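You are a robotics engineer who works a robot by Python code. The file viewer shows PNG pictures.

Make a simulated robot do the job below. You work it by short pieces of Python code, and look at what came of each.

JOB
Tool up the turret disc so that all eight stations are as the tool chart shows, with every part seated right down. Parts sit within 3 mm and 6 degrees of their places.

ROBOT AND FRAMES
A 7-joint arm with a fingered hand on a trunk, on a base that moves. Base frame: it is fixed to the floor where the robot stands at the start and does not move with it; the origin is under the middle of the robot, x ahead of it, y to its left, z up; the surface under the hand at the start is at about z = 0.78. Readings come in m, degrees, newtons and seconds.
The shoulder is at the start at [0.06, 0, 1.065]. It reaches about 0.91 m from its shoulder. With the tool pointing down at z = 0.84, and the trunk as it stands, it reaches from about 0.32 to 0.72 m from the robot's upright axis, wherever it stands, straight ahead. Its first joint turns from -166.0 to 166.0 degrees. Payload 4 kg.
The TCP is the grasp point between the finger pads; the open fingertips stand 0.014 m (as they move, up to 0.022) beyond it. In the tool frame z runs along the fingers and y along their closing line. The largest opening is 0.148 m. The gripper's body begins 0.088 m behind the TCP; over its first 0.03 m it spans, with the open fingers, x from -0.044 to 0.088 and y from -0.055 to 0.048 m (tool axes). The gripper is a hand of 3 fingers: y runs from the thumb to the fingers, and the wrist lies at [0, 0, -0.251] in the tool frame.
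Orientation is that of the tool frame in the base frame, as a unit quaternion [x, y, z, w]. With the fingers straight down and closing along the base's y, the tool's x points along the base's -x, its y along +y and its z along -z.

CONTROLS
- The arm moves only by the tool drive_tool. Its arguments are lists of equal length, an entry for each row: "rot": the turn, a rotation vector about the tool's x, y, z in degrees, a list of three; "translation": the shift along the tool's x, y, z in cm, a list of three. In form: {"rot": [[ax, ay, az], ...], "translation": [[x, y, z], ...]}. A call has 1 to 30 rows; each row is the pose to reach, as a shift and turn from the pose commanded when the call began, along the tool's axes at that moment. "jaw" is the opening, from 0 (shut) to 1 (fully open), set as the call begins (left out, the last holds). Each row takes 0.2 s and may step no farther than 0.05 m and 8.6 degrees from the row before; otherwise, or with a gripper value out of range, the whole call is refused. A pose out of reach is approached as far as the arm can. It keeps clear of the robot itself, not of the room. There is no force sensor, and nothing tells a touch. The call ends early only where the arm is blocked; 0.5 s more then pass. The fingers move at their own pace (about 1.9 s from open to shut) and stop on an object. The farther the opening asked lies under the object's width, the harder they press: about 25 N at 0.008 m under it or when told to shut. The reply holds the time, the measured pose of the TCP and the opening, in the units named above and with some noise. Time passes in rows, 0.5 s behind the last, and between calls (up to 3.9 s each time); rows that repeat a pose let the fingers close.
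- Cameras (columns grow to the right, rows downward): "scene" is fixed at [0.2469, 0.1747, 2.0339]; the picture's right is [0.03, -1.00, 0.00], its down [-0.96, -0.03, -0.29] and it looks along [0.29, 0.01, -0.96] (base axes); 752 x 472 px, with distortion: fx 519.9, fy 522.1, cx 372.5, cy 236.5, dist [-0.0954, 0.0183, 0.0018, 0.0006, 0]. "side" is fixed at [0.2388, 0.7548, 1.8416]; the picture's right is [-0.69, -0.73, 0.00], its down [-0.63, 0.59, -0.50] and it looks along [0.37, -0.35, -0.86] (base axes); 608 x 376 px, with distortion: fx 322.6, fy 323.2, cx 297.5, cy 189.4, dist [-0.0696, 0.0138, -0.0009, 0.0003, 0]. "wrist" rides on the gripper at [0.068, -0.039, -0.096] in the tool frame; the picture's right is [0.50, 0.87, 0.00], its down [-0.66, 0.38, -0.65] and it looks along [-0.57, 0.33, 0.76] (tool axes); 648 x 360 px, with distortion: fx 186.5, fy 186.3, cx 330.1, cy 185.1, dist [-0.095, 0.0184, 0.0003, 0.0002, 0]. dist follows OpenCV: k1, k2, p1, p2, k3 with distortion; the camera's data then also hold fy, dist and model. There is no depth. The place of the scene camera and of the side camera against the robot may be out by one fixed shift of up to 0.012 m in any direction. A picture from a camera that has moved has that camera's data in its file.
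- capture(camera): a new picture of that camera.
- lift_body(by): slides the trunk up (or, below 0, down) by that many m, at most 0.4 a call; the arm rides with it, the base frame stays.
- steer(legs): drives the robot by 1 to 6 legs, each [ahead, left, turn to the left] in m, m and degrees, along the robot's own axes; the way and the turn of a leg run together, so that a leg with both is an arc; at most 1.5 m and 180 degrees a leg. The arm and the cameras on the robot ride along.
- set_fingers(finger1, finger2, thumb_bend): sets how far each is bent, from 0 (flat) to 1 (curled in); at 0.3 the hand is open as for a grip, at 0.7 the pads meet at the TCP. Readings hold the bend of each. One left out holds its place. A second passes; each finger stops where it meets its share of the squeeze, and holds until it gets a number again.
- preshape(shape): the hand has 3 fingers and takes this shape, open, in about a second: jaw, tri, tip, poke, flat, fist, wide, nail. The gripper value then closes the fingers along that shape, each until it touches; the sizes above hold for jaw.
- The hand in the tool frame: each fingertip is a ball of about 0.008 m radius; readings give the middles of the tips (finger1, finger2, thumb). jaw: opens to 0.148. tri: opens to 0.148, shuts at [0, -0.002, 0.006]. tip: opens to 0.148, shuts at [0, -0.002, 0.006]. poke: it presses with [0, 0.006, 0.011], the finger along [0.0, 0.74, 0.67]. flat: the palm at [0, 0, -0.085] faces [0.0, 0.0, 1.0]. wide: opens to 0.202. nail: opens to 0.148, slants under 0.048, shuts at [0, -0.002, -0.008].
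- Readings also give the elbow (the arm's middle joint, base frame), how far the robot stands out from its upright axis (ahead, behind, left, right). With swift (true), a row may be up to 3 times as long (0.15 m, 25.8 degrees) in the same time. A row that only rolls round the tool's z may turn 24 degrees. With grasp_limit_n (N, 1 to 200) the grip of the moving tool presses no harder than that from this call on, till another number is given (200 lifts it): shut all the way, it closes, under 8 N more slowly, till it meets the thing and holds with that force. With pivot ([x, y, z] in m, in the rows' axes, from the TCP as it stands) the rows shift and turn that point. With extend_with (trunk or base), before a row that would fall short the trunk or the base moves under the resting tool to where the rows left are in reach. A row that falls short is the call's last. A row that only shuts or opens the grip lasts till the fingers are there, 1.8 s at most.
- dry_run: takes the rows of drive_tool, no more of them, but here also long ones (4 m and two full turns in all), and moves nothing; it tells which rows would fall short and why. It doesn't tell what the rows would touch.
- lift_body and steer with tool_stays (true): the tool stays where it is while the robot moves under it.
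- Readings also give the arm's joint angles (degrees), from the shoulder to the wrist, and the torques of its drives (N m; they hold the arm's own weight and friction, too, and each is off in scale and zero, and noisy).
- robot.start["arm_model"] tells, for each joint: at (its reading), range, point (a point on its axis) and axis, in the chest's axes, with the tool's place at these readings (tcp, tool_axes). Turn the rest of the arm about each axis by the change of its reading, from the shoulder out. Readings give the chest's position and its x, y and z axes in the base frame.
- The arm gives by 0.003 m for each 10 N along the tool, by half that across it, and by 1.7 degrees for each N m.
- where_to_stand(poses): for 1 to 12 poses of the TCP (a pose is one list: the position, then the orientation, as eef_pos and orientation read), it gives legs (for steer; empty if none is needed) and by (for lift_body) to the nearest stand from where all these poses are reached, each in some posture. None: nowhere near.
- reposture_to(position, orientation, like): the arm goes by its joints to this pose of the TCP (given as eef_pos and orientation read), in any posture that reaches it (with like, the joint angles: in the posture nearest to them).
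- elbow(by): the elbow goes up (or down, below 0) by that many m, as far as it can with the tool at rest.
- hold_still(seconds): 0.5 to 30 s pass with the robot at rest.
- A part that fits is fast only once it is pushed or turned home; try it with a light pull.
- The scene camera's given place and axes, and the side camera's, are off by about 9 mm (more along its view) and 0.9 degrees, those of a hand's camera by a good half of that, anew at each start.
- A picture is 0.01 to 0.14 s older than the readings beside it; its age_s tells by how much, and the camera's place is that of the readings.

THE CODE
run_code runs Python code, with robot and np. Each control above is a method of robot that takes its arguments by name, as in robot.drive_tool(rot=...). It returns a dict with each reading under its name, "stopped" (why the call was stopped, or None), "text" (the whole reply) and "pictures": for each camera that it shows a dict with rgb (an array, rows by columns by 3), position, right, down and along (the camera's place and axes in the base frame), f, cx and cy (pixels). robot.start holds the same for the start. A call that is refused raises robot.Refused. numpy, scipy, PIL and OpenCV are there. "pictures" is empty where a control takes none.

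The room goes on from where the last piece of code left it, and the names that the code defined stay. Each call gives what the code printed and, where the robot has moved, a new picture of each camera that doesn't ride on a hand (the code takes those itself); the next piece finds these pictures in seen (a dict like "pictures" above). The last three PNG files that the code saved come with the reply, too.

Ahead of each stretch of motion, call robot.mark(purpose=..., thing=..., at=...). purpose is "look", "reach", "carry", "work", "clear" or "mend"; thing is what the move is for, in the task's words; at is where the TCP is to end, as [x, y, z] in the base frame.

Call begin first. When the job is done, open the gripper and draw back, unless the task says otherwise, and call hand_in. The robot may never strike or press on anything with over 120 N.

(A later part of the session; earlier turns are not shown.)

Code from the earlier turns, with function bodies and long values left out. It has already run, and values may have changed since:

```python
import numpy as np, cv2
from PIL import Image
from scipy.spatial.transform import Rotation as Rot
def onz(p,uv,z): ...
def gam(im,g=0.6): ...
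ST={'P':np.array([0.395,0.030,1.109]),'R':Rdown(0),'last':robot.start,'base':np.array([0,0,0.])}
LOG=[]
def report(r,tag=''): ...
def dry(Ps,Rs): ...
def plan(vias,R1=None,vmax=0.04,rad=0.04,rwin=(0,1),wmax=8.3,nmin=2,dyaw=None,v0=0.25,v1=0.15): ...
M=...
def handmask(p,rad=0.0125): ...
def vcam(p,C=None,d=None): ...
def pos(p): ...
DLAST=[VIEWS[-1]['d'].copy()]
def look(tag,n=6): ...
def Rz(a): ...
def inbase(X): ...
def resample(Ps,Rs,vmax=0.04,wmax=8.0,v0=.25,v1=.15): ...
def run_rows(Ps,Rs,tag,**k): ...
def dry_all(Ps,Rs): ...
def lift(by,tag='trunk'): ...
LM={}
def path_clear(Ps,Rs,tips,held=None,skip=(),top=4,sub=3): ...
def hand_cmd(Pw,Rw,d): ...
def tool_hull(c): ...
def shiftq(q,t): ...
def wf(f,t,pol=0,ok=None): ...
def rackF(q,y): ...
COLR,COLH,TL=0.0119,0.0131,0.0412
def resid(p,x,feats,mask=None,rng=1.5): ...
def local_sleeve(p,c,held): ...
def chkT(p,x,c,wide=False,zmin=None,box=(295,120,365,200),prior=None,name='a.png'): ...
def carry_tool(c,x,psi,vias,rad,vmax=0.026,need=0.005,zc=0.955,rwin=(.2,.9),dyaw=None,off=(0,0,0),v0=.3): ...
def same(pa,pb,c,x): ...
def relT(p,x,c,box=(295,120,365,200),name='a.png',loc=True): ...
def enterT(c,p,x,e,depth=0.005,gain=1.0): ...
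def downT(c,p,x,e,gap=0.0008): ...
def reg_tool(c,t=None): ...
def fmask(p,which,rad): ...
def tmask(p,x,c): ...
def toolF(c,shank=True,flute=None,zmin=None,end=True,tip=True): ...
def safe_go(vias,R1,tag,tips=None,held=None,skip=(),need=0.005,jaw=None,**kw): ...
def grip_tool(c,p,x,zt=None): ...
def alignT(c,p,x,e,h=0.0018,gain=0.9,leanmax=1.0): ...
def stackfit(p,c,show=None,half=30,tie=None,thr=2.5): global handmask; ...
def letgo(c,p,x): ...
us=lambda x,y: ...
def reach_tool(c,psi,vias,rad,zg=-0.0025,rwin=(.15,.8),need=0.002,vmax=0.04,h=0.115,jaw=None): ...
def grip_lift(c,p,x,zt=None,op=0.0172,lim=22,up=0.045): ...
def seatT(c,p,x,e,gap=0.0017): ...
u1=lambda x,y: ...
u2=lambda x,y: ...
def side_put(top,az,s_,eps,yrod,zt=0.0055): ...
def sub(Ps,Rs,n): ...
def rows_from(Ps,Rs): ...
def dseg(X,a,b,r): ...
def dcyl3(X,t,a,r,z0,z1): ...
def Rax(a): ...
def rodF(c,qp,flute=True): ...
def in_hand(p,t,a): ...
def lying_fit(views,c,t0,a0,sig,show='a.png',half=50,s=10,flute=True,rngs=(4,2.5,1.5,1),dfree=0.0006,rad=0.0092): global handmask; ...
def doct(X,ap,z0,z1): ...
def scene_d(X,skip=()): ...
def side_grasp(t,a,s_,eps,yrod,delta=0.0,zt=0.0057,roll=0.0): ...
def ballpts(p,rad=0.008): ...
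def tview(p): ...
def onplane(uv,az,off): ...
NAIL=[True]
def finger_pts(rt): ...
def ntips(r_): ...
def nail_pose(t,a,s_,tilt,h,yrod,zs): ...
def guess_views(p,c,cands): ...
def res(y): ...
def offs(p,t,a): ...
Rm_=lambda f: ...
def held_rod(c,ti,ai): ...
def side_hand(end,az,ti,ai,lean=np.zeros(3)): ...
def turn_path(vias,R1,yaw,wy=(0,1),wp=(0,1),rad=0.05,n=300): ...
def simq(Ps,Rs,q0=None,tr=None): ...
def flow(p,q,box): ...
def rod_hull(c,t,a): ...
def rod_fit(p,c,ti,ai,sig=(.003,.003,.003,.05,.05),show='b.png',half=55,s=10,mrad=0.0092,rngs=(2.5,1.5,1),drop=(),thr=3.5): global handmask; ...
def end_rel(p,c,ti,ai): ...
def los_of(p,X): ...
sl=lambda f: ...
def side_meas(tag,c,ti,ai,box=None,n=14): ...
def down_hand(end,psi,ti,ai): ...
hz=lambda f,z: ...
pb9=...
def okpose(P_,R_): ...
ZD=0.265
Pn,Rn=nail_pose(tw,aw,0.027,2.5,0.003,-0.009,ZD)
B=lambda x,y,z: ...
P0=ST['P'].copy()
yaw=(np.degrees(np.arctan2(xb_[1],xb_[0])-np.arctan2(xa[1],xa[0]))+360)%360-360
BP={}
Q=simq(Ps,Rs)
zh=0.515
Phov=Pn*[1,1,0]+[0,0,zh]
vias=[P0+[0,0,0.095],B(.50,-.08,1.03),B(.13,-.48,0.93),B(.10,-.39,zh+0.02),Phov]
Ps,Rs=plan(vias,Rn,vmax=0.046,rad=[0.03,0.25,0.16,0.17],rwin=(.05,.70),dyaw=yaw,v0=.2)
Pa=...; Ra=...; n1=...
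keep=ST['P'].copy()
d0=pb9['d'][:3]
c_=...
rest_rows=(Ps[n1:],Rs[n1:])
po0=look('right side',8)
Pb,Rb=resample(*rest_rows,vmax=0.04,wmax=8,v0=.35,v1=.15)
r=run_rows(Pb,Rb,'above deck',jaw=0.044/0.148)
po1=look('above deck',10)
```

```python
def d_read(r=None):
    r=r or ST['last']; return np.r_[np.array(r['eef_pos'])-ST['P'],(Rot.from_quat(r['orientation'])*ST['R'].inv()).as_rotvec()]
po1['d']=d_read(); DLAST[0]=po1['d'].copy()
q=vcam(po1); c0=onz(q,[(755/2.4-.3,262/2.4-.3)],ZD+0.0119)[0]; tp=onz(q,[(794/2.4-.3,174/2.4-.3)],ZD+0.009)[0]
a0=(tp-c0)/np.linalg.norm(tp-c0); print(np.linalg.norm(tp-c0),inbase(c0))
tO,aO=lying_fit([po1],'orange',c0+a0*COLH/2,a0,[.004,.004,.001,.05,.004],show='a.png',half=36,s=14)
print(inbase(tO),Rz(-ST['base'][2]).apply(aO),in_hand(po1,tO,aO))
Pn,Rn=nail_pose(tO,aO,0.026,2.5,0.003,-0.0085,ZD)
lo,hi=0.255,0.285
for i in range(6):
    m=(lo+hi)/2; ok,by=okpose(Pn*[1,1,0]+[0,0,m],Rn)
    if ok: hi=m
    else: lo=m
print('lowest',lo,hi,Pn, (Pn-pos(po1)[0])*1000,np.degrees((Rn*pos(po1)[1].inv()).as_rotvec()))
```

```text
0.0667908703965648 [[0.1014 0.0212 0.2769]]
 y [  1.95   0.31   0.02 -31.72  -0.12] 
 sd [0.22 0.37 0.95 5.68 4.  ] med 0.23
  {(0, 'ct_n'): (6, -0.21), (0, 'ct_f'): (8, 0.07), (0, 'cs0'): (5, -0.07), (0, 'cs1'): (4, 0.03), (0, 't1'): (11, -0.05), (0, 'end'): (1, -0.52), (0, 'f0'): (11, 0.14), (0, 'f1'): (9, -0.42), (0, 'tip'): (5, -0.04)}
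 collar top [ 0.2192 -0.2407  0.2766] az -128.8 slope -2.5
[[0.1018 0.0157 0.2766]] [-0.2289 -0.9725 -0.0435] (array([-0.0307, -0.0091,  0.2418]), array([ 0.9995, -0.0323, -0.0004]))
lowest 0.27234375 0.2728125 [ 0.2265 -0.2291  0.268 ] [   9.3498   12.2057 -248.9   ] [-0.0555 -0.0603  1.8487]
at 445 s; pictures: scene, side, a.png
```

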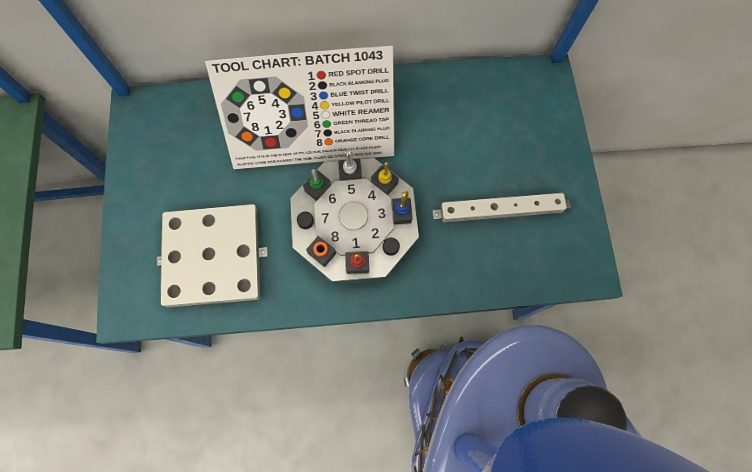

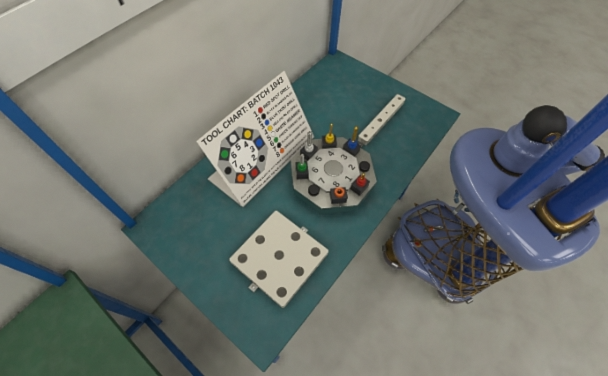

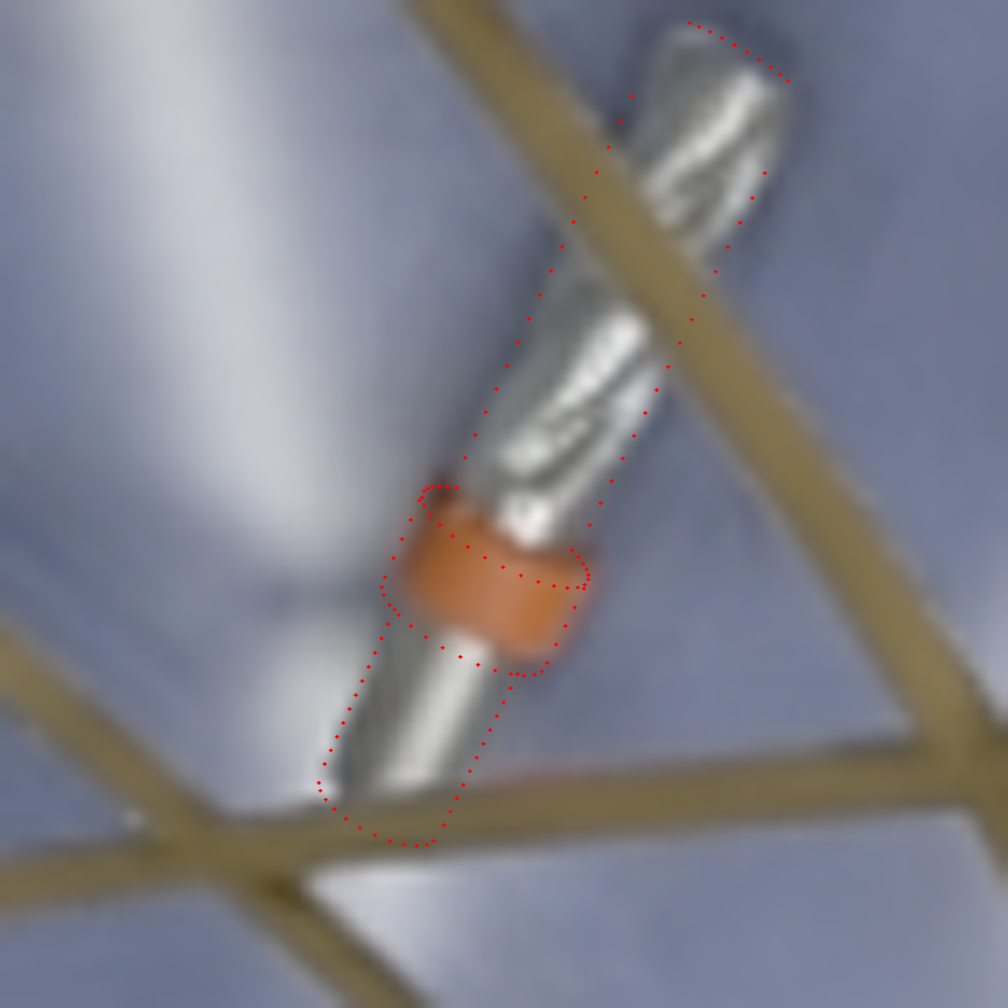

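```python
r=lift(-0.17); print(r['elbow'],r['stands out'])
po2=look('over deck 2',12); po2['d']=d_read(); DLAST[0]=po2['d'].copy()
Image.fromarray(cv2.resize(gam(po2['rgb'],0.7),None,fx=2.4,fy=2.4,interpolation=cv2.INTER_CUBIC)).save('b.png')
```

```text
trunk t 447.4 pos [ 0.2169 -0.2396  0.3454] err mm [-5.9  2.   0.4] deg [-0.1   0.1  -0.77] open 0.0458 stopped None
   q [114.3, 115.3, 5.6, 127.1, 6.5, -60.4, 75.3] tq [0.12, -8.38, 0.47, 5.06, -0.04, -0.05, 0.05] trunk [-0.391, 0.199]
[0.0097, -0.4276, 0.7779] [0.261, 0.337, 0.328, 0.345]
at 447 s; pictures: scene, side, b.png
```

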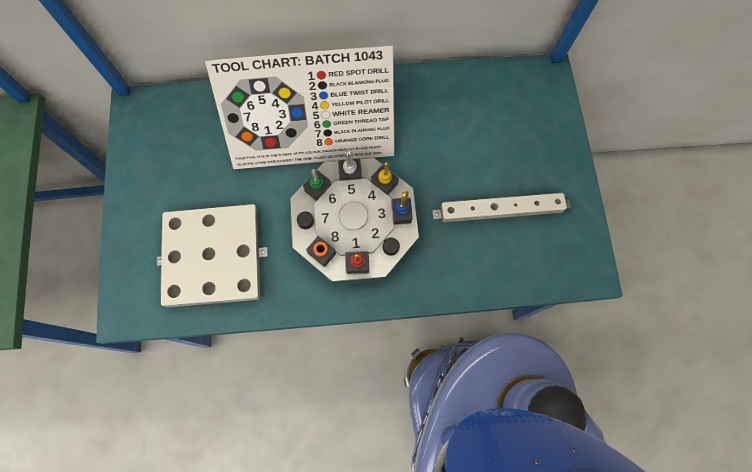

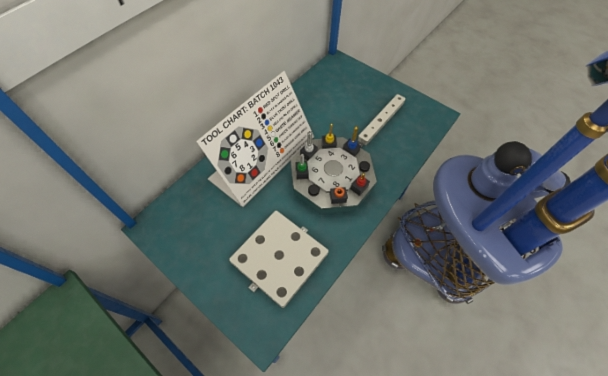

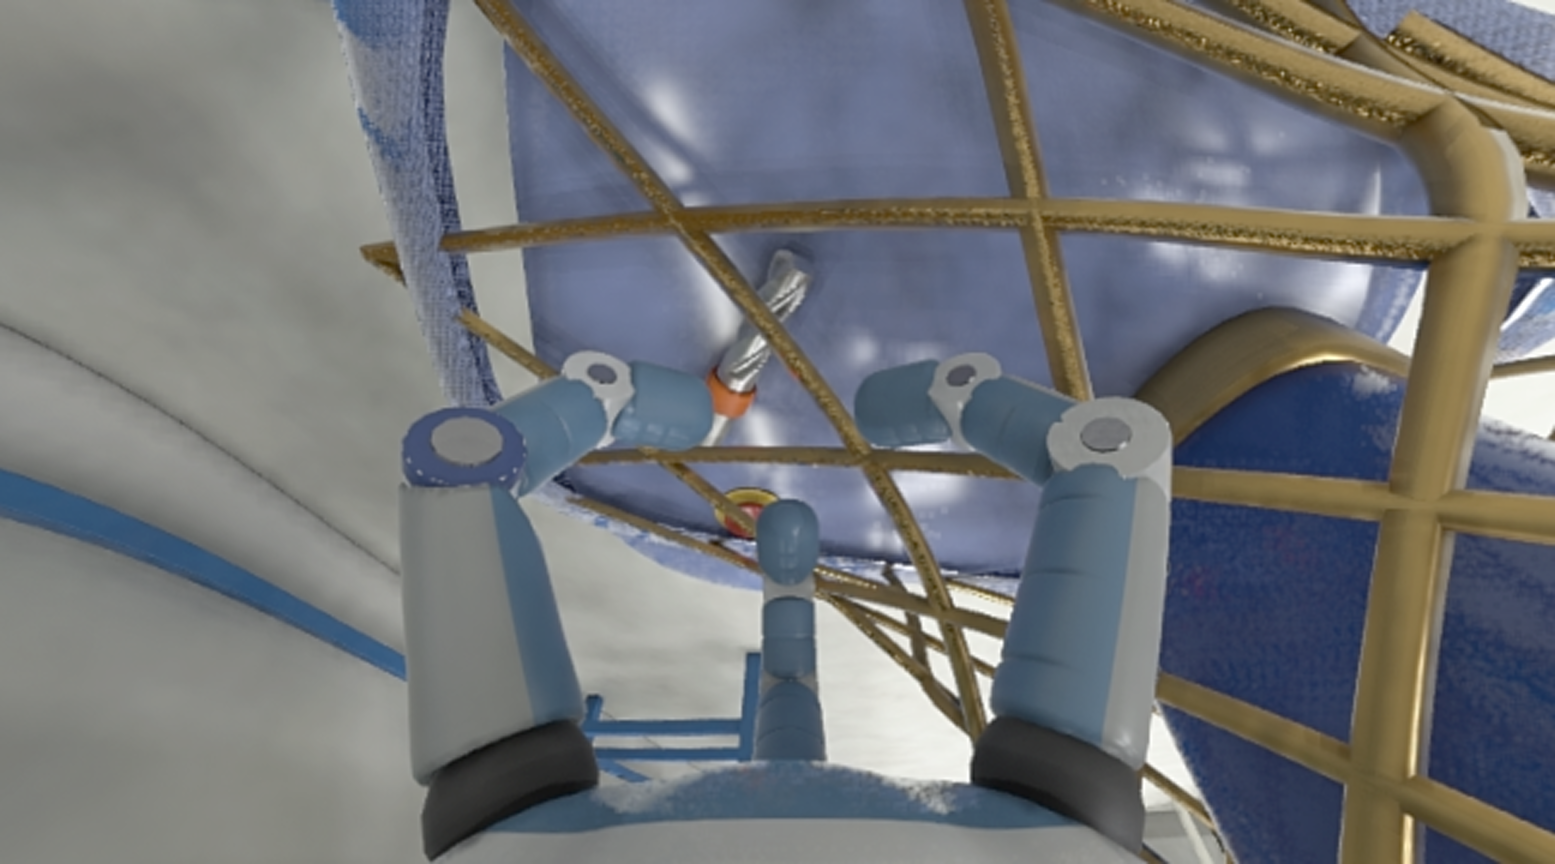

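```python
dm=(po1['d']+po2['d'])/2; po1['d']=dm.copy(); po2['d']=dm.copy(); DLAST[0]=dm.copy()
def netmask(p):
    a=p['rgb'].astype(float); m=((a[...,0]-a[...,2])>12)&(a[...,1]>0.72*a[...,0])&(a[...,2]<0.78*a[...,0])
    return cv2.dilate(m.astype(np.uint8),np.ones((5,5),np.uint8))
def lying_fit2(views,c,t0,a0,sig,**k):
    global handmask
    h0=handmask; handmask=lambda p_,r_=0: h0(p_,0.0095)|netmask(p_)
    try: return lying_fit(views,c,t0,a0,sig,**k)
    finally: handmask=h0
for z0 in (0,-0.005):
    q=vcam(po2); c0=onz(q,[(733/2.4-.3,396/2.4-.3)],ZD+z0+0.0119)[0]; tp=onz(q,[(790/2.4-.3,262/2.4-.3)],ZD+z0+0.009)[0]
    a0=(tp-c0)/np.linalg.norm(tp-c0); print('len',np.linalg.norm(tp-c0),inbase(c0))
    tO,aO=lying_fit2([po2,po1],'orange',c0+a0*COLH/2,a0,[.004,.004,.006,.05,.004],show='a.png',half=50,s=8,dfree=0.001)
    print(inbase(tO),in_hand(po2,tO,aO))
```

```text
len 0.06629759297417019 [[0.0987 0.0193 0.2769]]
 y [  3.43   4.19 -11.74 -79.74  -0.02  -1.06   0.43   0.14] 
 sd [0.17 0.42 1.05 4.53 3.96 0.28 0.42 0.94] med 0.14
  {(0, 'ct_n'): (4, 0.15), (0, 'ct_f'): (5, 0.06), (0, 'cs1'): (3, -0.06), (0, 'f0'): (9, 0.13), (0, 'f1'): (6, -0.06), (0, 'tip'): (9, 0.01), (1, 'cb_n'): (1, 0.09), (1, 'cs0'): (2, -0.16), (1, 't1'): (8, 0.12), (1, 'end'): (2, -0.14), (1, 'f0'): (7, 0.13), (1, 'f1'): (7, -0.4), (1, 'tip'): (5, 0.09)}
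 collar top [ 0.2181 -0.2377  0.2649] az -128.9 slope -2.5
[[0.0996 0.0179 0.2649]] (array([-0.0387, -0.0067,  0.083 ]), array([ 0.9996, -0.0284,  0.0011]))
len 0.06833764958190038 [[0.0986 0.0232 0.2719]]
 y [  2.31   0.69  -7.21 -80.38  -0.03  -1.07   0.48   0.12] 
 sd [0.17 0.42 1.04 4.53 3.97 0.29 0.42 0.94] med 0.16
  {(0, 'ct_n'): (4, 0.12), (0, 'ct_f'): (4, -0.03), (0, 'cs1'): (3, -0.04), (0, 'f0'): (8, 0.05), (0, 'f1'): (6, -0.03), (0, 'tip'): (8, -0.01), (1, 'cb_n'): (1, 0.06), (1, 'cs0'): (2, -0.18), (1, 't1'): (8, 0.11), (1, 'end'): (2, -0.16), (1, 'f0'): (7, 0.15), (1, 'f1'): (7, -0.39), (1, 'tip'): (5, 0.06)}
 collar top [ 0.2182 -0.2375  0.2644] az -129.0 slope -2.4
[[0.0995 0.0181 0.2644]] (array([-0.0388, -0.0066,  0.0835]), array([ 0.9996, -0.028 , -0.0002]))
at 447 s; pictures: a.png
```

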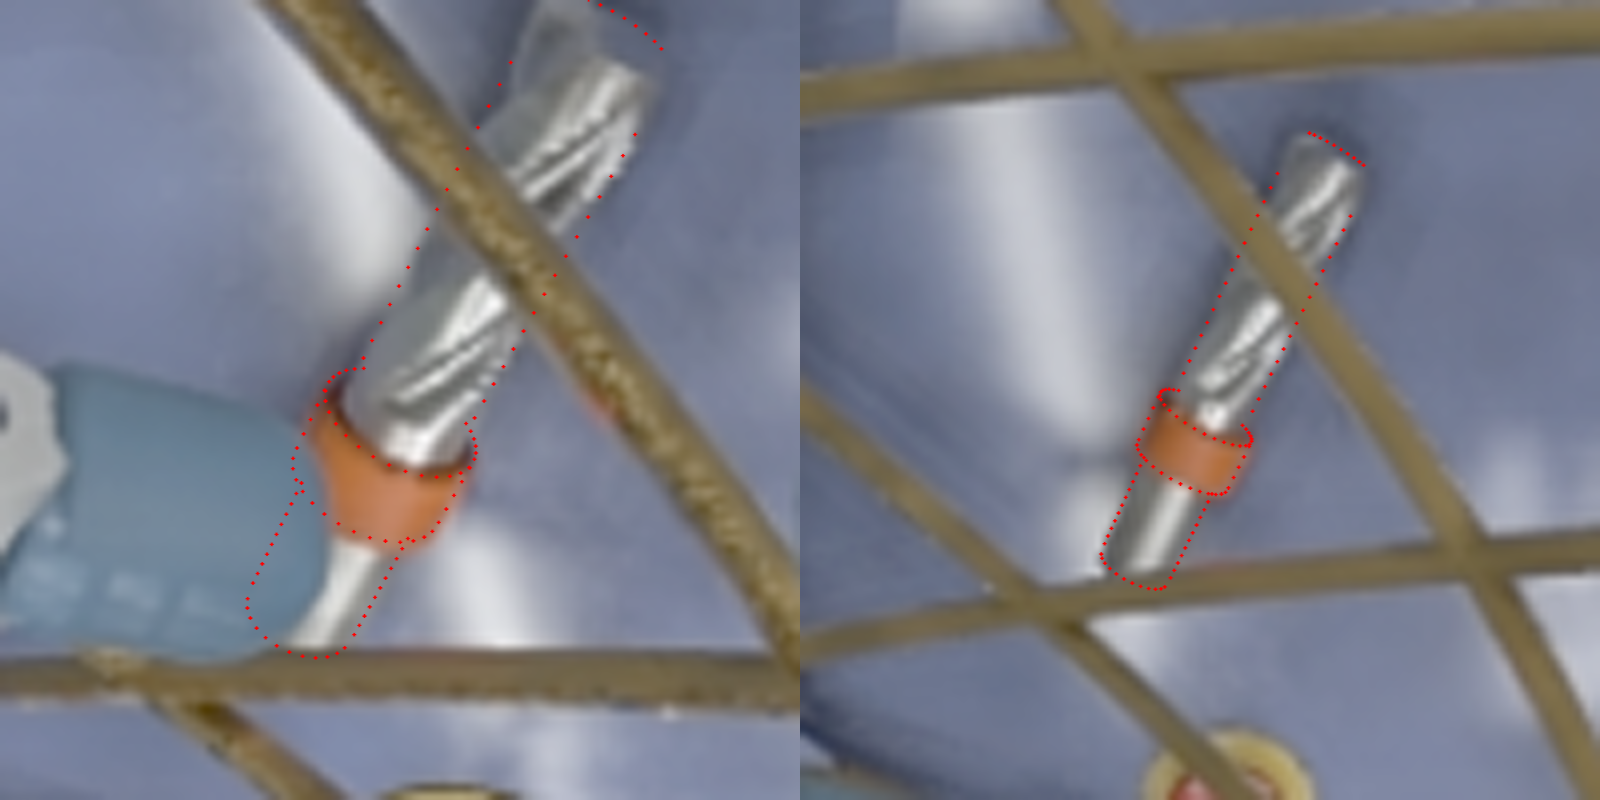

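```python
ZD=tO[2]-0.0118+0.001
Pn,Rn=nail_pose(tO+[0,0,0.001],aO,0.0255,2.5,0.003,-0.0085,ZD); Pc,Rc=hand_cmd(Pn,Rn,dm); print(Pn,(Pc-ST['P'])*1000,np.degrees((Rc*ST['R'].inv()).as_rotvec()))
P1=Pc*[1,1,0]+[0,0,ST['P'][2]-0.006]
Ps,Rs=plan([P1],Rc,vmax=0.008,nmin=3); print(len(Ps),dry_all(Ps,Rs))
robot.mark(purpose='mend',thing='orange core drill on the base deck',at=list(map(float,Pn)))
r=run_rows(Ps,Rs,'line up deck')
r=lift(round(Pc[2]+0.024-ST['P'][2],4)); print(r['text'][:300])
po3=look('pre deck orange',14); po3['d']=d_read(); DLAST[0]=po3['d'].copy()
Image.fromarray(cv2.resize(gam(po3['rgb'],0.7),None,fx=2.4,fy=2.4,interpolation=cv2.INTER_CUBIC)).save('b.png')
```

```text
[ 0.2254 -0.2256  0.2566] [  8.3067  14.8401 -89.5358] [ 0.0218 -0.081   1.6016]
3 every row is in reach
line up deck t 448.4 pos [ 0.2245 -0.2267  0.342 ] err mm [-6.6  0.   3. ] deg [-0.14  0.15 -0.83] open 0.0458 stopped None
   q [108.8, 117.9, 4.8, 126.1, 5.2, -61.9, 80.3] tq [0.56, -8.65, 0.37, 5.54, -0.02, -0.04, 0.03] trunk [-0.391, 0.199]
trunk t 449.7 pos [ 0.2249 -0.2264  0.2815] err mm [-6.2  0.3  2. ] deg [-0.04  0.21 -0.83] open 0.0458 stopped None
   q [108.8, 117.8, 4.9, 126.2, 5.3, -61.9, 80.2] tq [0.29, -7.92, 0.22, 5.01, -0.1, 0.01, 0.04] trunk [-0.332, 0.258]
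time: 449.7
eef_pos: [0.2249, -0.2264, 0.2815]
orientation: [-0.486, 0.874, 0.011, 0.018]
opening: 0.0458
shape: nail
bend: [0.62, 0.62, 0.51]
fingertips: [[0.0261, 0.0154, -0.0084], [-0.0259, 0.0148, -0.0083], [-0.0007, -0.03, -0.0078]]
joint angles: [108.8, 117.8, 4.9, 126.2, 5.3, -61.9, 80.2]
joi
at 450 s; pictures: scene, side, b.png
```

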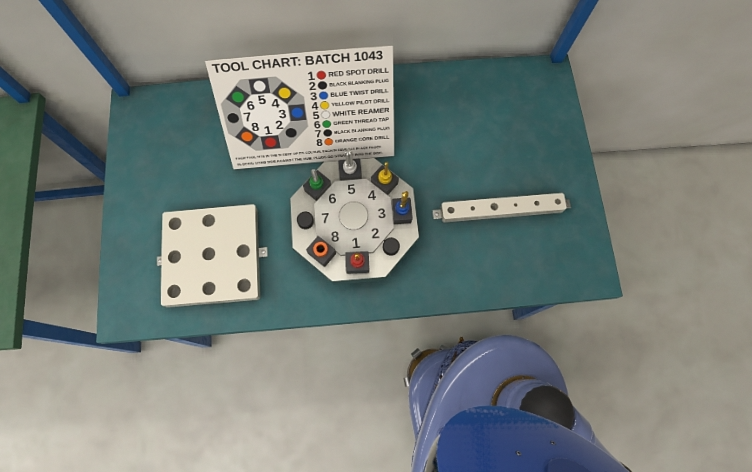

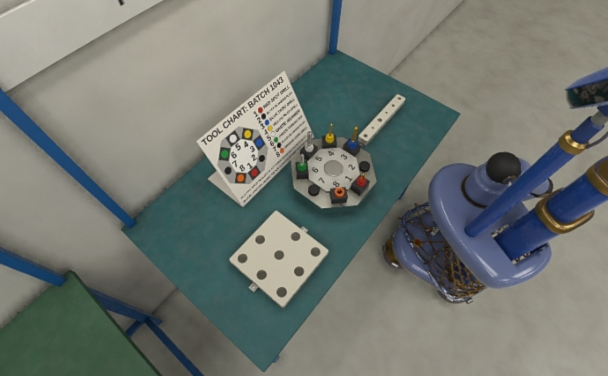

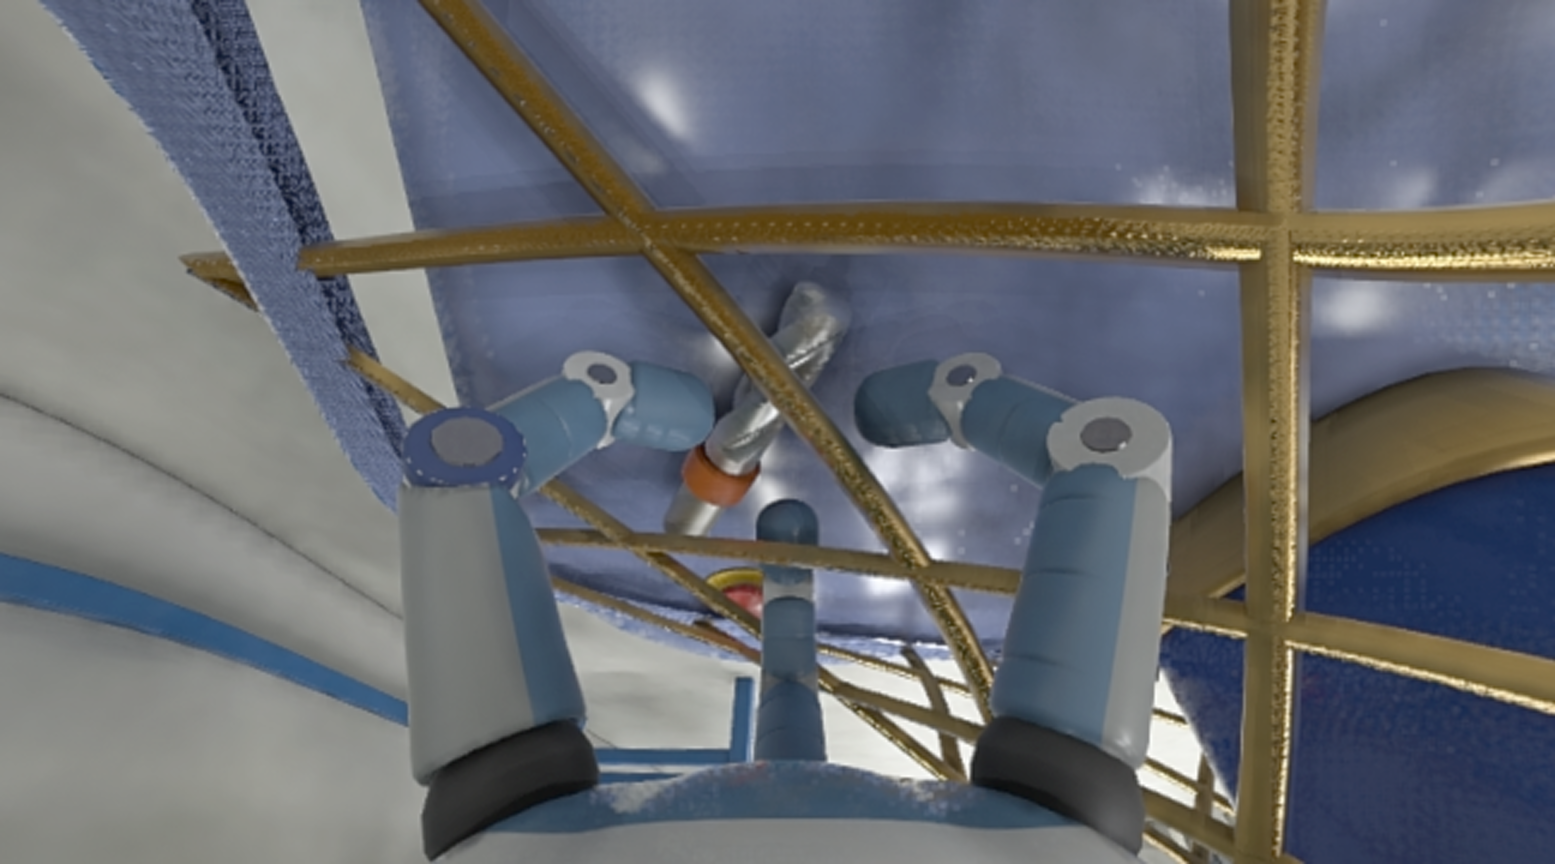

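```python
po3['d']=(po3['d']+np.r_[-0.0064,0.0002,0.0024,po3['d'][3:]])/2; DLAST[0]=po3['d'].copy()
tO3,aO3=lying_fit2([po3,po2],'orange',tO,aO,[.003,.003,.004,.05,.01],show='a.png',half=62,s=6.5,dfree=0.001)
offs(po3,tO3,aO3)
tO4,aO4=lying_fit2([po3],'orange',tO,aO,[.003,.003,.004,.05,.01],show='b.png',half=62,s=9)
offs(po3,tO4,aO4)
print(dry([ST['P']-[0,0,0.024]],[ST['R']]))
```

```text
y [-0.67 -0.76  4.62  1.75 -1.49 -0.5   0.42  1.23] 
 sd [0.13 0.34 0.51 3.82 9.17 0.19 0.37 0.76] med 0.21
  {(0, 'ct_n'): (2, 0.33), (0, 'cb_n'): (2, -0.12), (0, 'ct_f'): (5, 0.07), (0, 'cs0'): (1, -0.2), (0, 'cs1'): (1, 0.58), (0, 't0'): (1, -0.26), (0, 't1'): (5, 0.3), (0, 'end'): (2, 0.02), (0, 'f0'): (9, -0.2), (0, 'f1'): (4, 0.3), (0, 'tip'): (4, 0.04), (1, 'ct_n'): (5, 0.31), (1, 'ct_f'): (6, -0.14), (1, 'cs0'): (1, -0.01), (1, 'cs1'): (2, -0.06), (1, 'f0'): (7, 0.24), (1, 'f1'): (7, -0.09), (1, 'tip'): (9, 0.04)}
 collar top [ 0.2174 -0.2382  0.269 ] az -128.9 slope -2.5
 in hand [-24.6  -8.4  13.7] [ 1.    -0.002  0.002] theta -0.1 end low 0.2648 collar low 0.2577
   f1 s 50.6 side 23.9 beneath -22.2 dist 32.6
   f2 s -1.4 side 23.2 beneath -22.0 dist 32.0
   th s 23.9 side -21.6 beneath -21.5 dist 30.5
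 y [  0.04   1.43   3.03 -13.83  -1.27] 
 sd [0.12 0.34 0.5  4.34 9.17] med 0.26
  {(0, 'ct_n'): (2, 0.08), (0, 'cb_n'): (2, -0.11), (0, 'ct_f'): (4, 0.41), (0, 'cs1'): (1, 0.62), (0, 't1'): (6, 0.03), (0, 'end'): (2, -0.06), (0, 'f0'): (6, 0.05), (0, 'f1'): (4, -0.14), (0, 'tip'): (6, 0.02)}
 collar top [ 0.2184 -0.2361  0.2674] az -129.8 slope -2.5
 in hand [-26.8  -7.8  15.4] [1.    0.014 0.001] theta -0.1 end low 0.2632 collar low 0.2561
   f1 s 53.2 side 22.5 beneath -23.9 dist 32.8
   f2 s 1.2 side 22.6 beneath -23.7 dist 32.7
   th s 25.7 side -22.5 beneath -23.2 dist 32.4
would fall short: row 1 (row 1: the arm would meet the robot's body; short by 0.009 m and 0.0 degrees; no clear posture reaches the last pose from here; it does with the base 0.0 m ahead and 0.3 to the left; with extend_with the robot looks for a place from which the rows are in reach)
fingertips at the last pose, as now bent (base frame): [[0.199, -0.24, 0.264], [0.226, -0.196, 0.266], [0.25, -0.242, 0.265]]
at 450 s; pictures: scene, side, a.png, b.png
```

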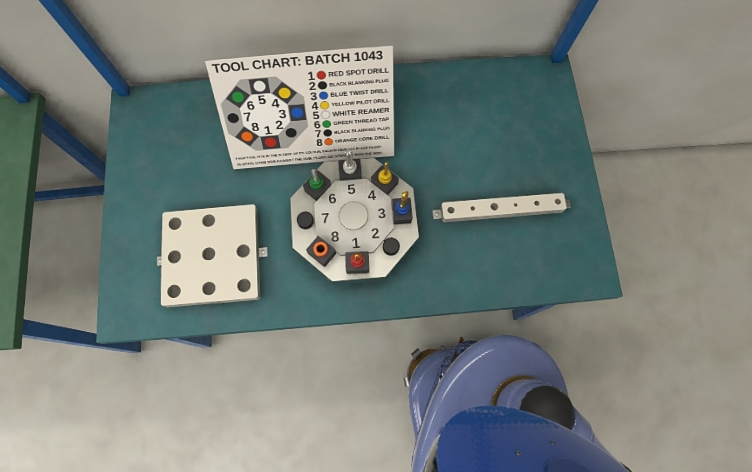

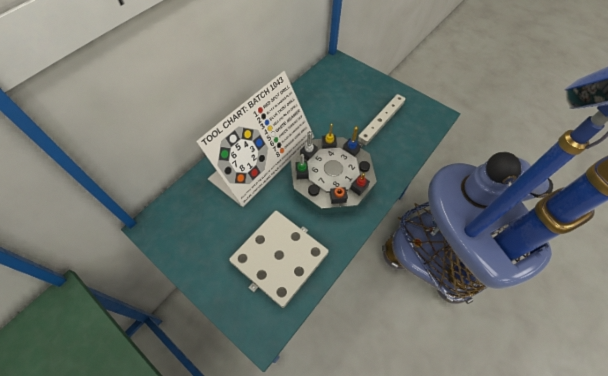

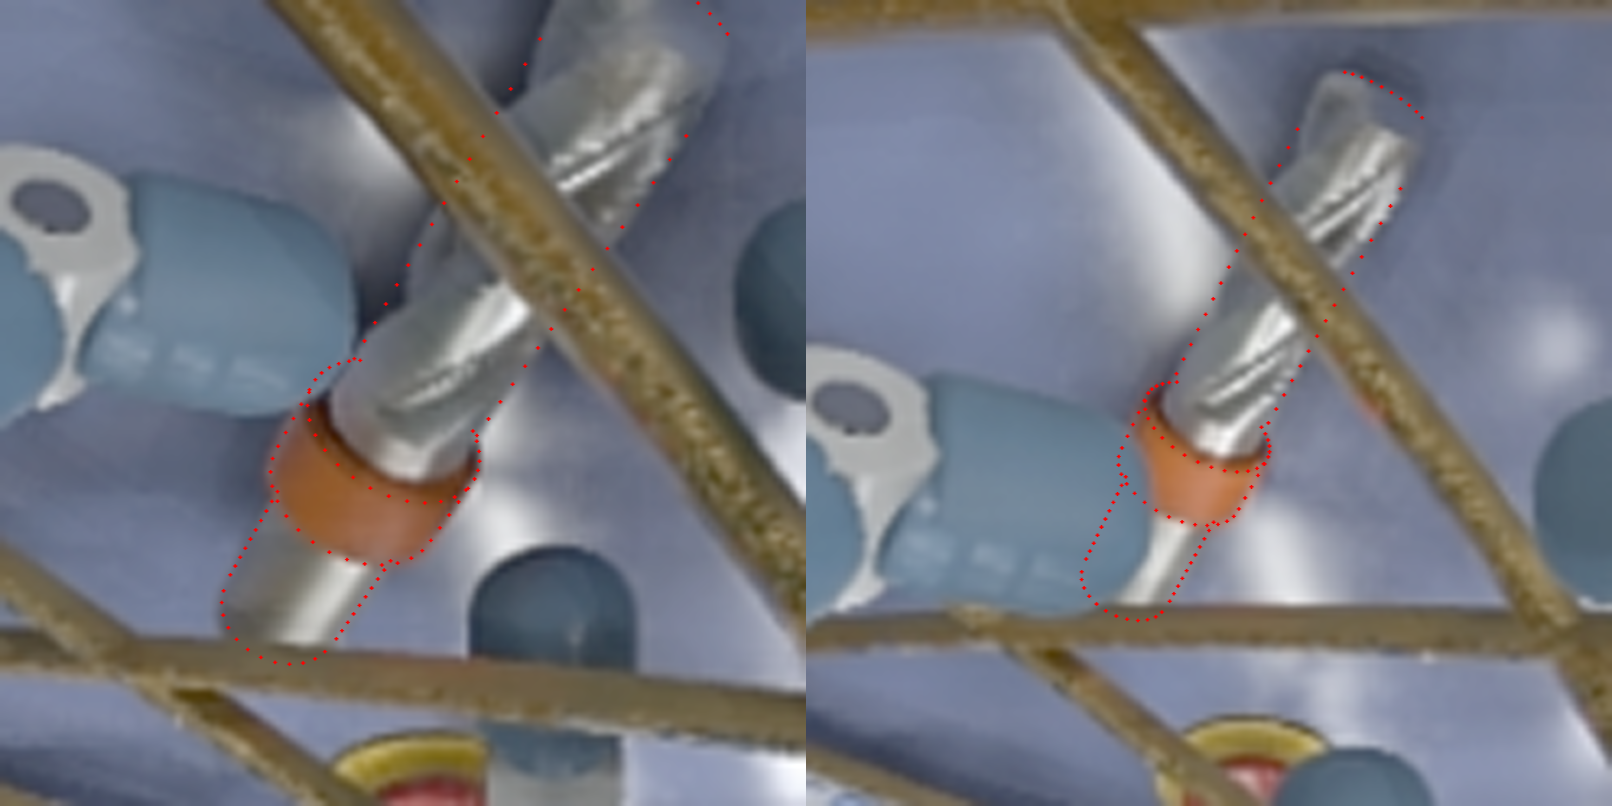

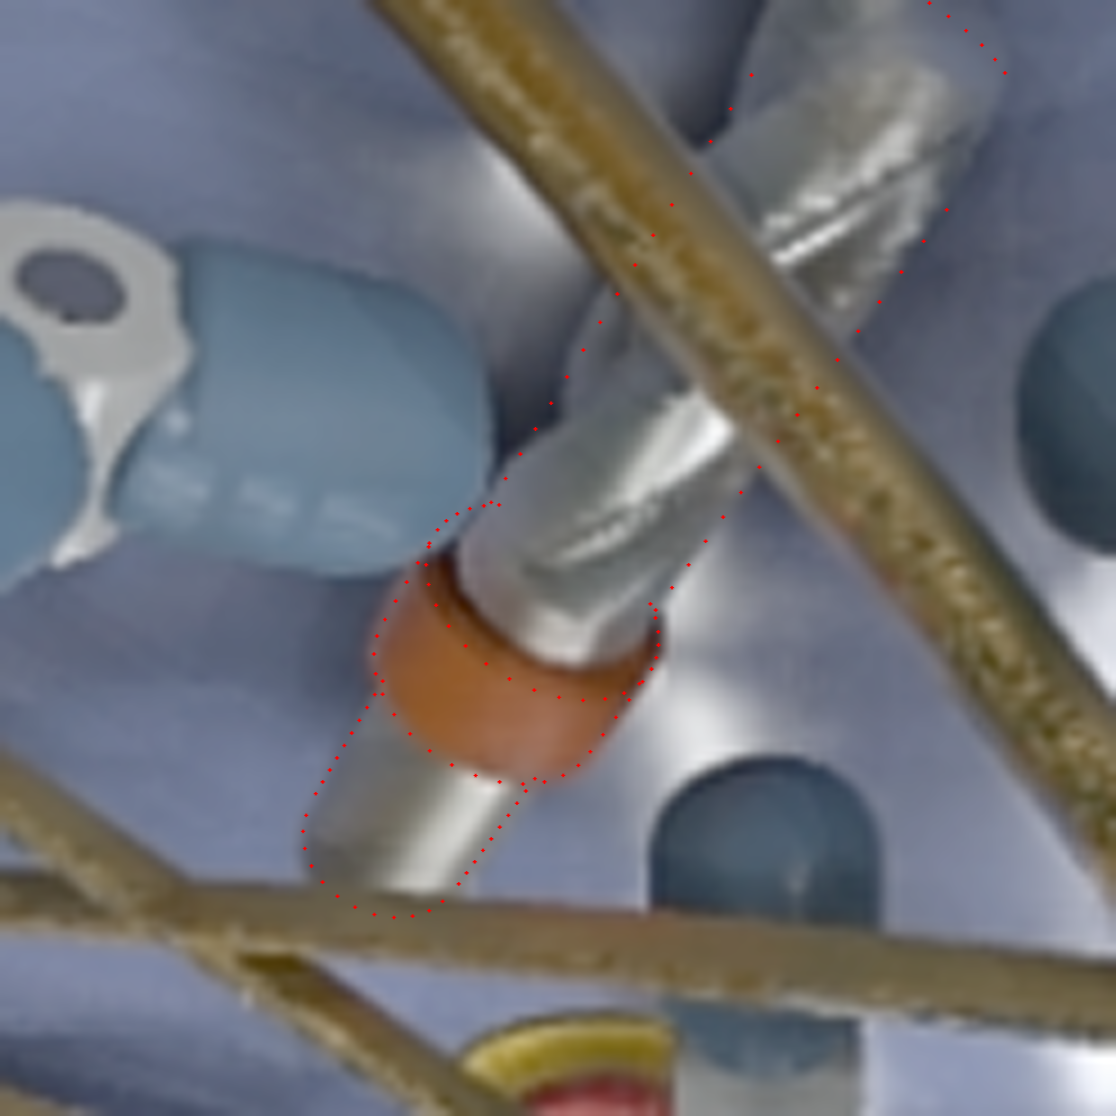

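```python
r=lift(-0.019); print(r['fingertips'],r['stopped'])
po4=look('at deck orange',16); po4['d']=po3['d'].copy()
tO5,aO5=lying_fit2([po4,po3],'orange',(tO3+tO4)/2,aO3,[.003,.003,.004,.05,.01],show='a.png',half=70,s=5.8,dfree=0.0003)
offs(po4,tO5,aO5)
tO6,aO6=lying_fit2([po4],'orange',tO5,aO5,[.003,.003,.004,.05,.01],show='b.png',half=70,s=8)
offs(po4,tO6,aO6)
```

```text
trunk t 450.4 pos [ 0.2238 -0.2269  0.2653] err mm [-7.3 -0.2  4.8] deg [-0.04  0.21 -0.93] open 0.0458 stopped None
   q [108.8, 118.0, 4.8, 125.8, 5.3, -61.7, 80.2] tq [0.4, -8.09, 0.11, 5.39, -0.12, -0.12, 0.05] trunk [-0.315, 0.275]
[[0.0261, 0.0154, -0.0084], [-0.0259, 0.0148, -0.0083], [-0.0007, -0.03, -0.0078]] None
 y [  0.61   3.86  -6.87 -24.35   3.08   0.16   0.08   0.12] 
 sd [0.11 0.37 0.52 3.48 8.1  0.15 0.2  0.27] med 0.30
  {(0, 'ct_n'): (2, 0.01), (0, 'ct_f'): (6, -0.2), (0, 'cs1'): (4, -0.07), (0, 't0'): (4, 0.12), (0, 't1'): (5, -0.19), (0, 'end'): (4, -0.26), (0, 'f0'): (4, 0.47), (0, 'f1'): (4, 0.05), (0, 'tip'): (6, 0.18), (1, 'cb_n'): (1, -0.57), (1, 'ct_f'): (4, 0.33), (1, 't0'): (5, 0.4), (1, 't1'): (3, -0.18), (1, 'end'): (4, -0.01), (1, 'f0'): (5, 0.05), (1, 'f1'): (4, -0.21), (1, 'tip'): (6, -0.02)}
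 collar top [ 0.219  -0.2334  0.2614] az -130.3 slope -2.3
 in hand [-29.8  -6.6   2.6] [ 1.     0.023 -0.001] theta 0.1 end low 0.2570 collar low 0.2500
   f1 s 56.4 side 20.7 beneath -10.9 dist 23.4
   f2 s 4.4 side 21.3 beneath -10.9 dist 23.9
   th s 28.6 side -24.1 beneath -10.3 dist 26.2
 y [ 0.27  0.26  0.05  0.46 -3.33] 
 sd [0.11 0.32 0.4  3.77 7.77] med 0.22
  {(0, 'ct_n'): (5, 0.12), (0, 'ct_f'): (3, -0.06), (0, 'cs1'): (5, -0.05), (0, 't0'): (5, 0.14), (0, 't1'): (5, -0.36), (0, 'end'): (4, -0.21), (0, 'f0'): (5, 0.19), (0, 'f1'): (5, 0.15), (0, 'tip'): (8, 0.0)}
 collar top [ 0.2193 -0.2332  0.2614] az -130.2 slope -2.5
 in hand [-30.2  -6.7   2.5] [1.    0.022 0.002] theta -0.1 end low 0.2572 collar low 0.2501
   f1 s 56.7 side 20.8 beneath -11.1 dist 23.6
   f2 s 4.7 side 21.4 beneath -10.9 dist 24.0
   th s 28.9 side -24.0 beneath -10.4 dist 26.1
at 450 s; pictures: scene, side, a.png, b.png
```

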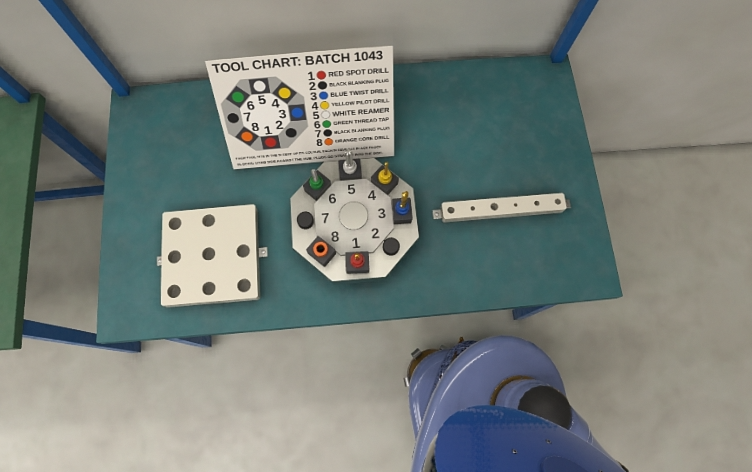

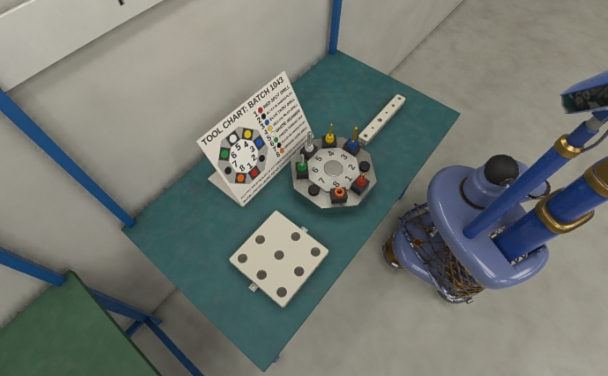

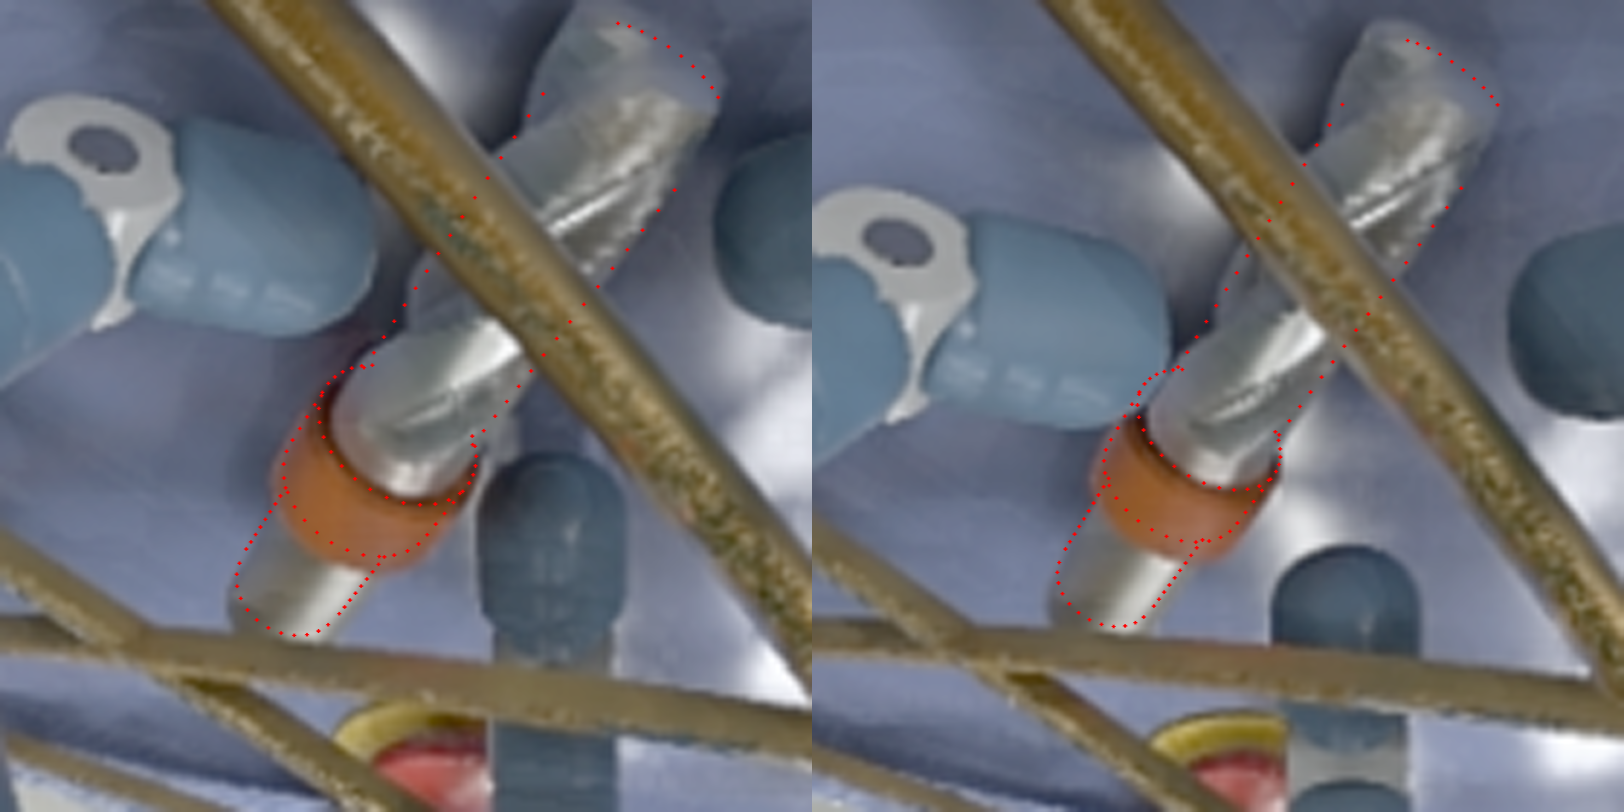

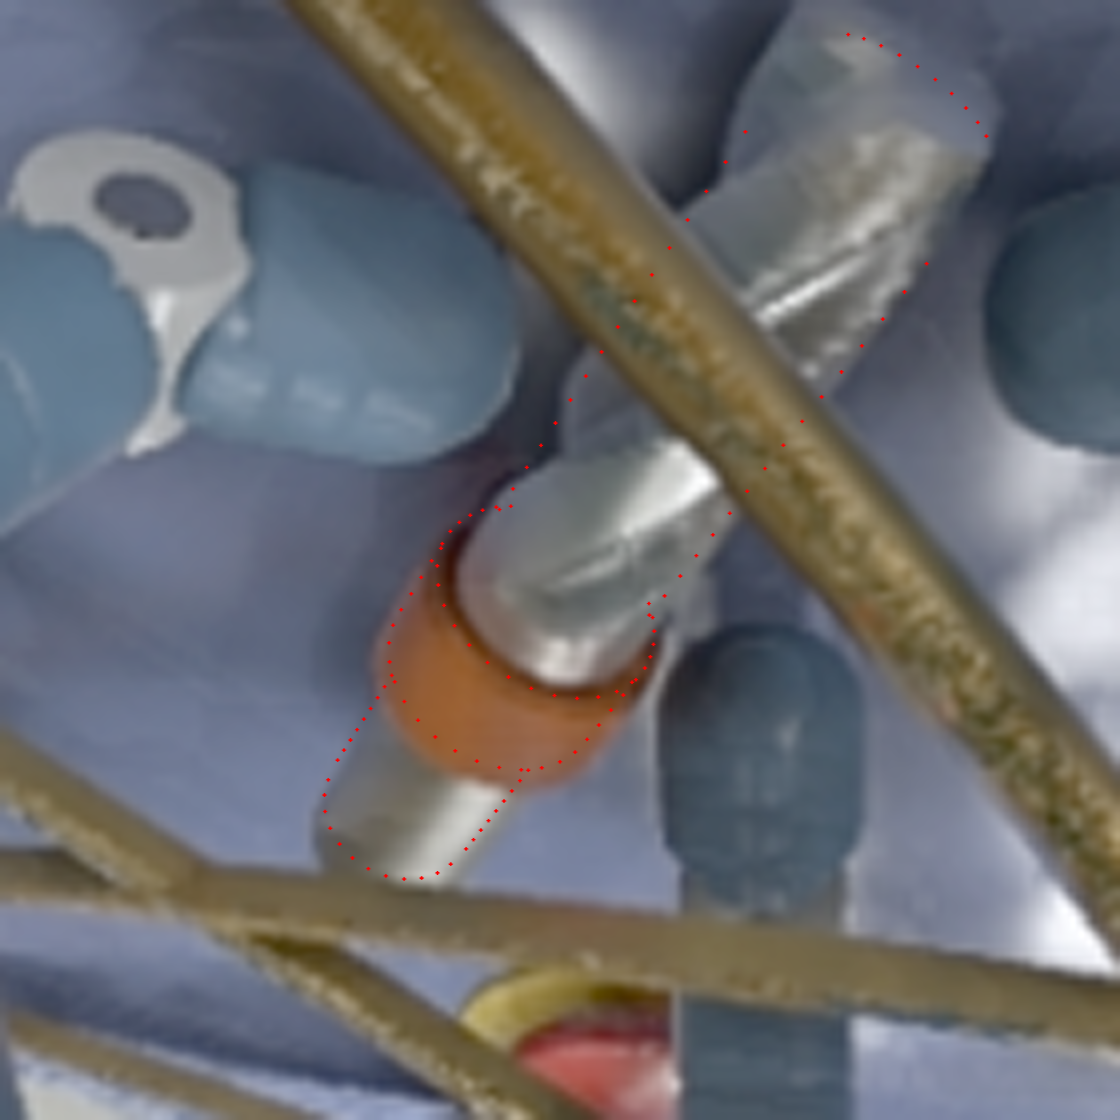

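```python
print(ST['last']['text'])
def netmask(p):
    a=p['rgb'].astype(float); m=((a[...,0]-a[...,2])>10)&(a[...,1]>0.74*a[...,0])&(a[...,2]<0.80*a[...,0])
    m=cv2.morphologyEx(m.astype(np.uint8),cv2.MORPH_OPEN,np.ones((3,3),np.uint8)); n,lab,st_,_=cv2.connectedComponentsWithStats(m)
    m=np.isin(lab,[i for i in range(1,n) if st_[i,4]>120])
    return cv2.dilate(m.astype(np.uint8),np.ones((5,5),np.uint8))
po4['d']=po3['d']+np.r_[0,0,0.0024,0,0,0]
tO5,aO5=lying_fit2([po4,po3],'orange',tO3,aO3,[.002,.002,.003,.03,.005],show='a.png',half=70,s=5.8,dfree=0.0005,rngs=(2.5,1.5,1))
offs(po4,tO5,aO5)
tO6,aO6=lying_fit2([po4],'orange',tO5,aO5,[.003,.003,.004,.05,.005],show='b.png',half=70,s=8,rngs=(2,1.5,1))
offs(po4,tO6,aO6)
```

```text
time: 450.4
eef_pos: [0.2238, -0.2269, 0.2653]
orientation: [-0.485, 0.874, 0.011, 0.018]
opening: 0.0458
shape: nail
bend: [0.62, 0.62, 0.51]
fingertips: [[0.0261, 0.0154, -0.0084], [-0.0259, 0.0148, -0.0083], [-0.0007, -0.03, -0.0078]]
joint angles: [108.8, 118.0, 4.8, 125.8, 5.3, -61.7, 80.2]
joint torques: [0.4, -8.09, 0.11, 5.39, -0.12, -0.12, 0.05]
elbow: [0.0368, -0.4395, 0.6864]
out of reach, approached as far as the arm can: row 1 (row 1: the arm would meet the robot's body; short by 0.003 m and 0.0 degrees)
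trunk travel left (down, up): [-0.315, 0.275]
robot x, y, heading: [0.1463, -0.193, -18.4]
stands out: [0.261, 0.337, 0.328, 0.344]
chest position: [0.1436, -0.1959, 0.8804]
chest axes: [[0.9486, -0.3163, 0.0001], [0.3163, 0.9486, 0.0], [-0.0001, 0.0, 1.0]]
 y [-0.06  0.1   0.93 -8.69 -0.73  0.03  0.34  0.36] 
 sd [0.08 0.21 0.21 2.58 4.62 0.12 0.24 0.26] med 0.21
  {(0, 'ct_n'): (9, -0.18), (0, 'cb_n'): (13, 0.03), (0, 'ct_f'): (10, -0.18), (0, 'cs0'): (5, -0.12), (0, 'cs1'): (5, -0.17), (0, 't0'): (2, -0.15), (0, 't1'): (8, -0.04), (0, 'end'): (3, 0.2), (0, 'f0'): (4, 0.05), (0, 'f1'): (6, -0.0), (0, 'tip'): (9, 0.23), (1, 'ct_n'): (3, -0.24), (1, 'cb_n'): (14, 0.16), (1, 'ct_f'): (5, -0.04), (1, 'cs0'): (5, -0.23), (1, 'cs1'): (1, 0.58), (1, 't0'): (2, -0.25), (1, 't1'): (10, 0.11), (1, 'end'): (3, -0.16), (1, 'f0'): (8, 0.11), (1, 'f1'): (4, 0.45), (1, 'tip'): (4, 0.1)}
 collar top [ 0.2174 -0.2381  0.27  ] az -129.4 slope -2.6
 in hand [-25.4  -8.3  -3.8] [1.    0.007 0.002] theta -0.1 end low 0.2658 collar low 0.2587
   f1 s 51.7 side 23.3 beneath -4.7 dist 23.8
   f2 s -0.3 side 23.1 beneath -4.5 dist 23.5
   th s 24.5 side -21.9 beneath -4.0 dist 22.3
 y [-0.05 -0.12  0.11 -1.66 -0.36] 
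 sd [0.09 0.23 0.22 3.04 4.77] med 0.21
  {(0, 'ct_n'): (9, -0.2), (0, 'cb_n'): (13, 0.06), (0, 'ct_f'): (10, -0.2), (0, 'cs0'): (5, -0.11), (0, 'cs1'): (5, -0.21), (0, 't0'): (2, -0.14), (0, 't1'): (8, -0.1), (0, 'end'): (3, 0.13), (0, 'f0'): (4, 0.11), (0, 'f1'): (6, 0.11), (0, 'tip'): (7, 0.18)}
 collar top [ 0.2173 -0.2382  0.2701] az -129.5 slope -2.6
 in hand [-25.3  -8.3  -3.9] [1.    0.009 0.003] theta -0.2 end low 0.2659 collar low 0.2588
   f1 s 51.6 side 23.2 beneath -4.6 dist 23.7
   f2 s -0.4 side 23.1 beneath -4.4 dist 23.5
   th s 24.4 side -21.9 beneath -3.9 dist 22.3
at 450 s; pictures: a.png, b.png
```

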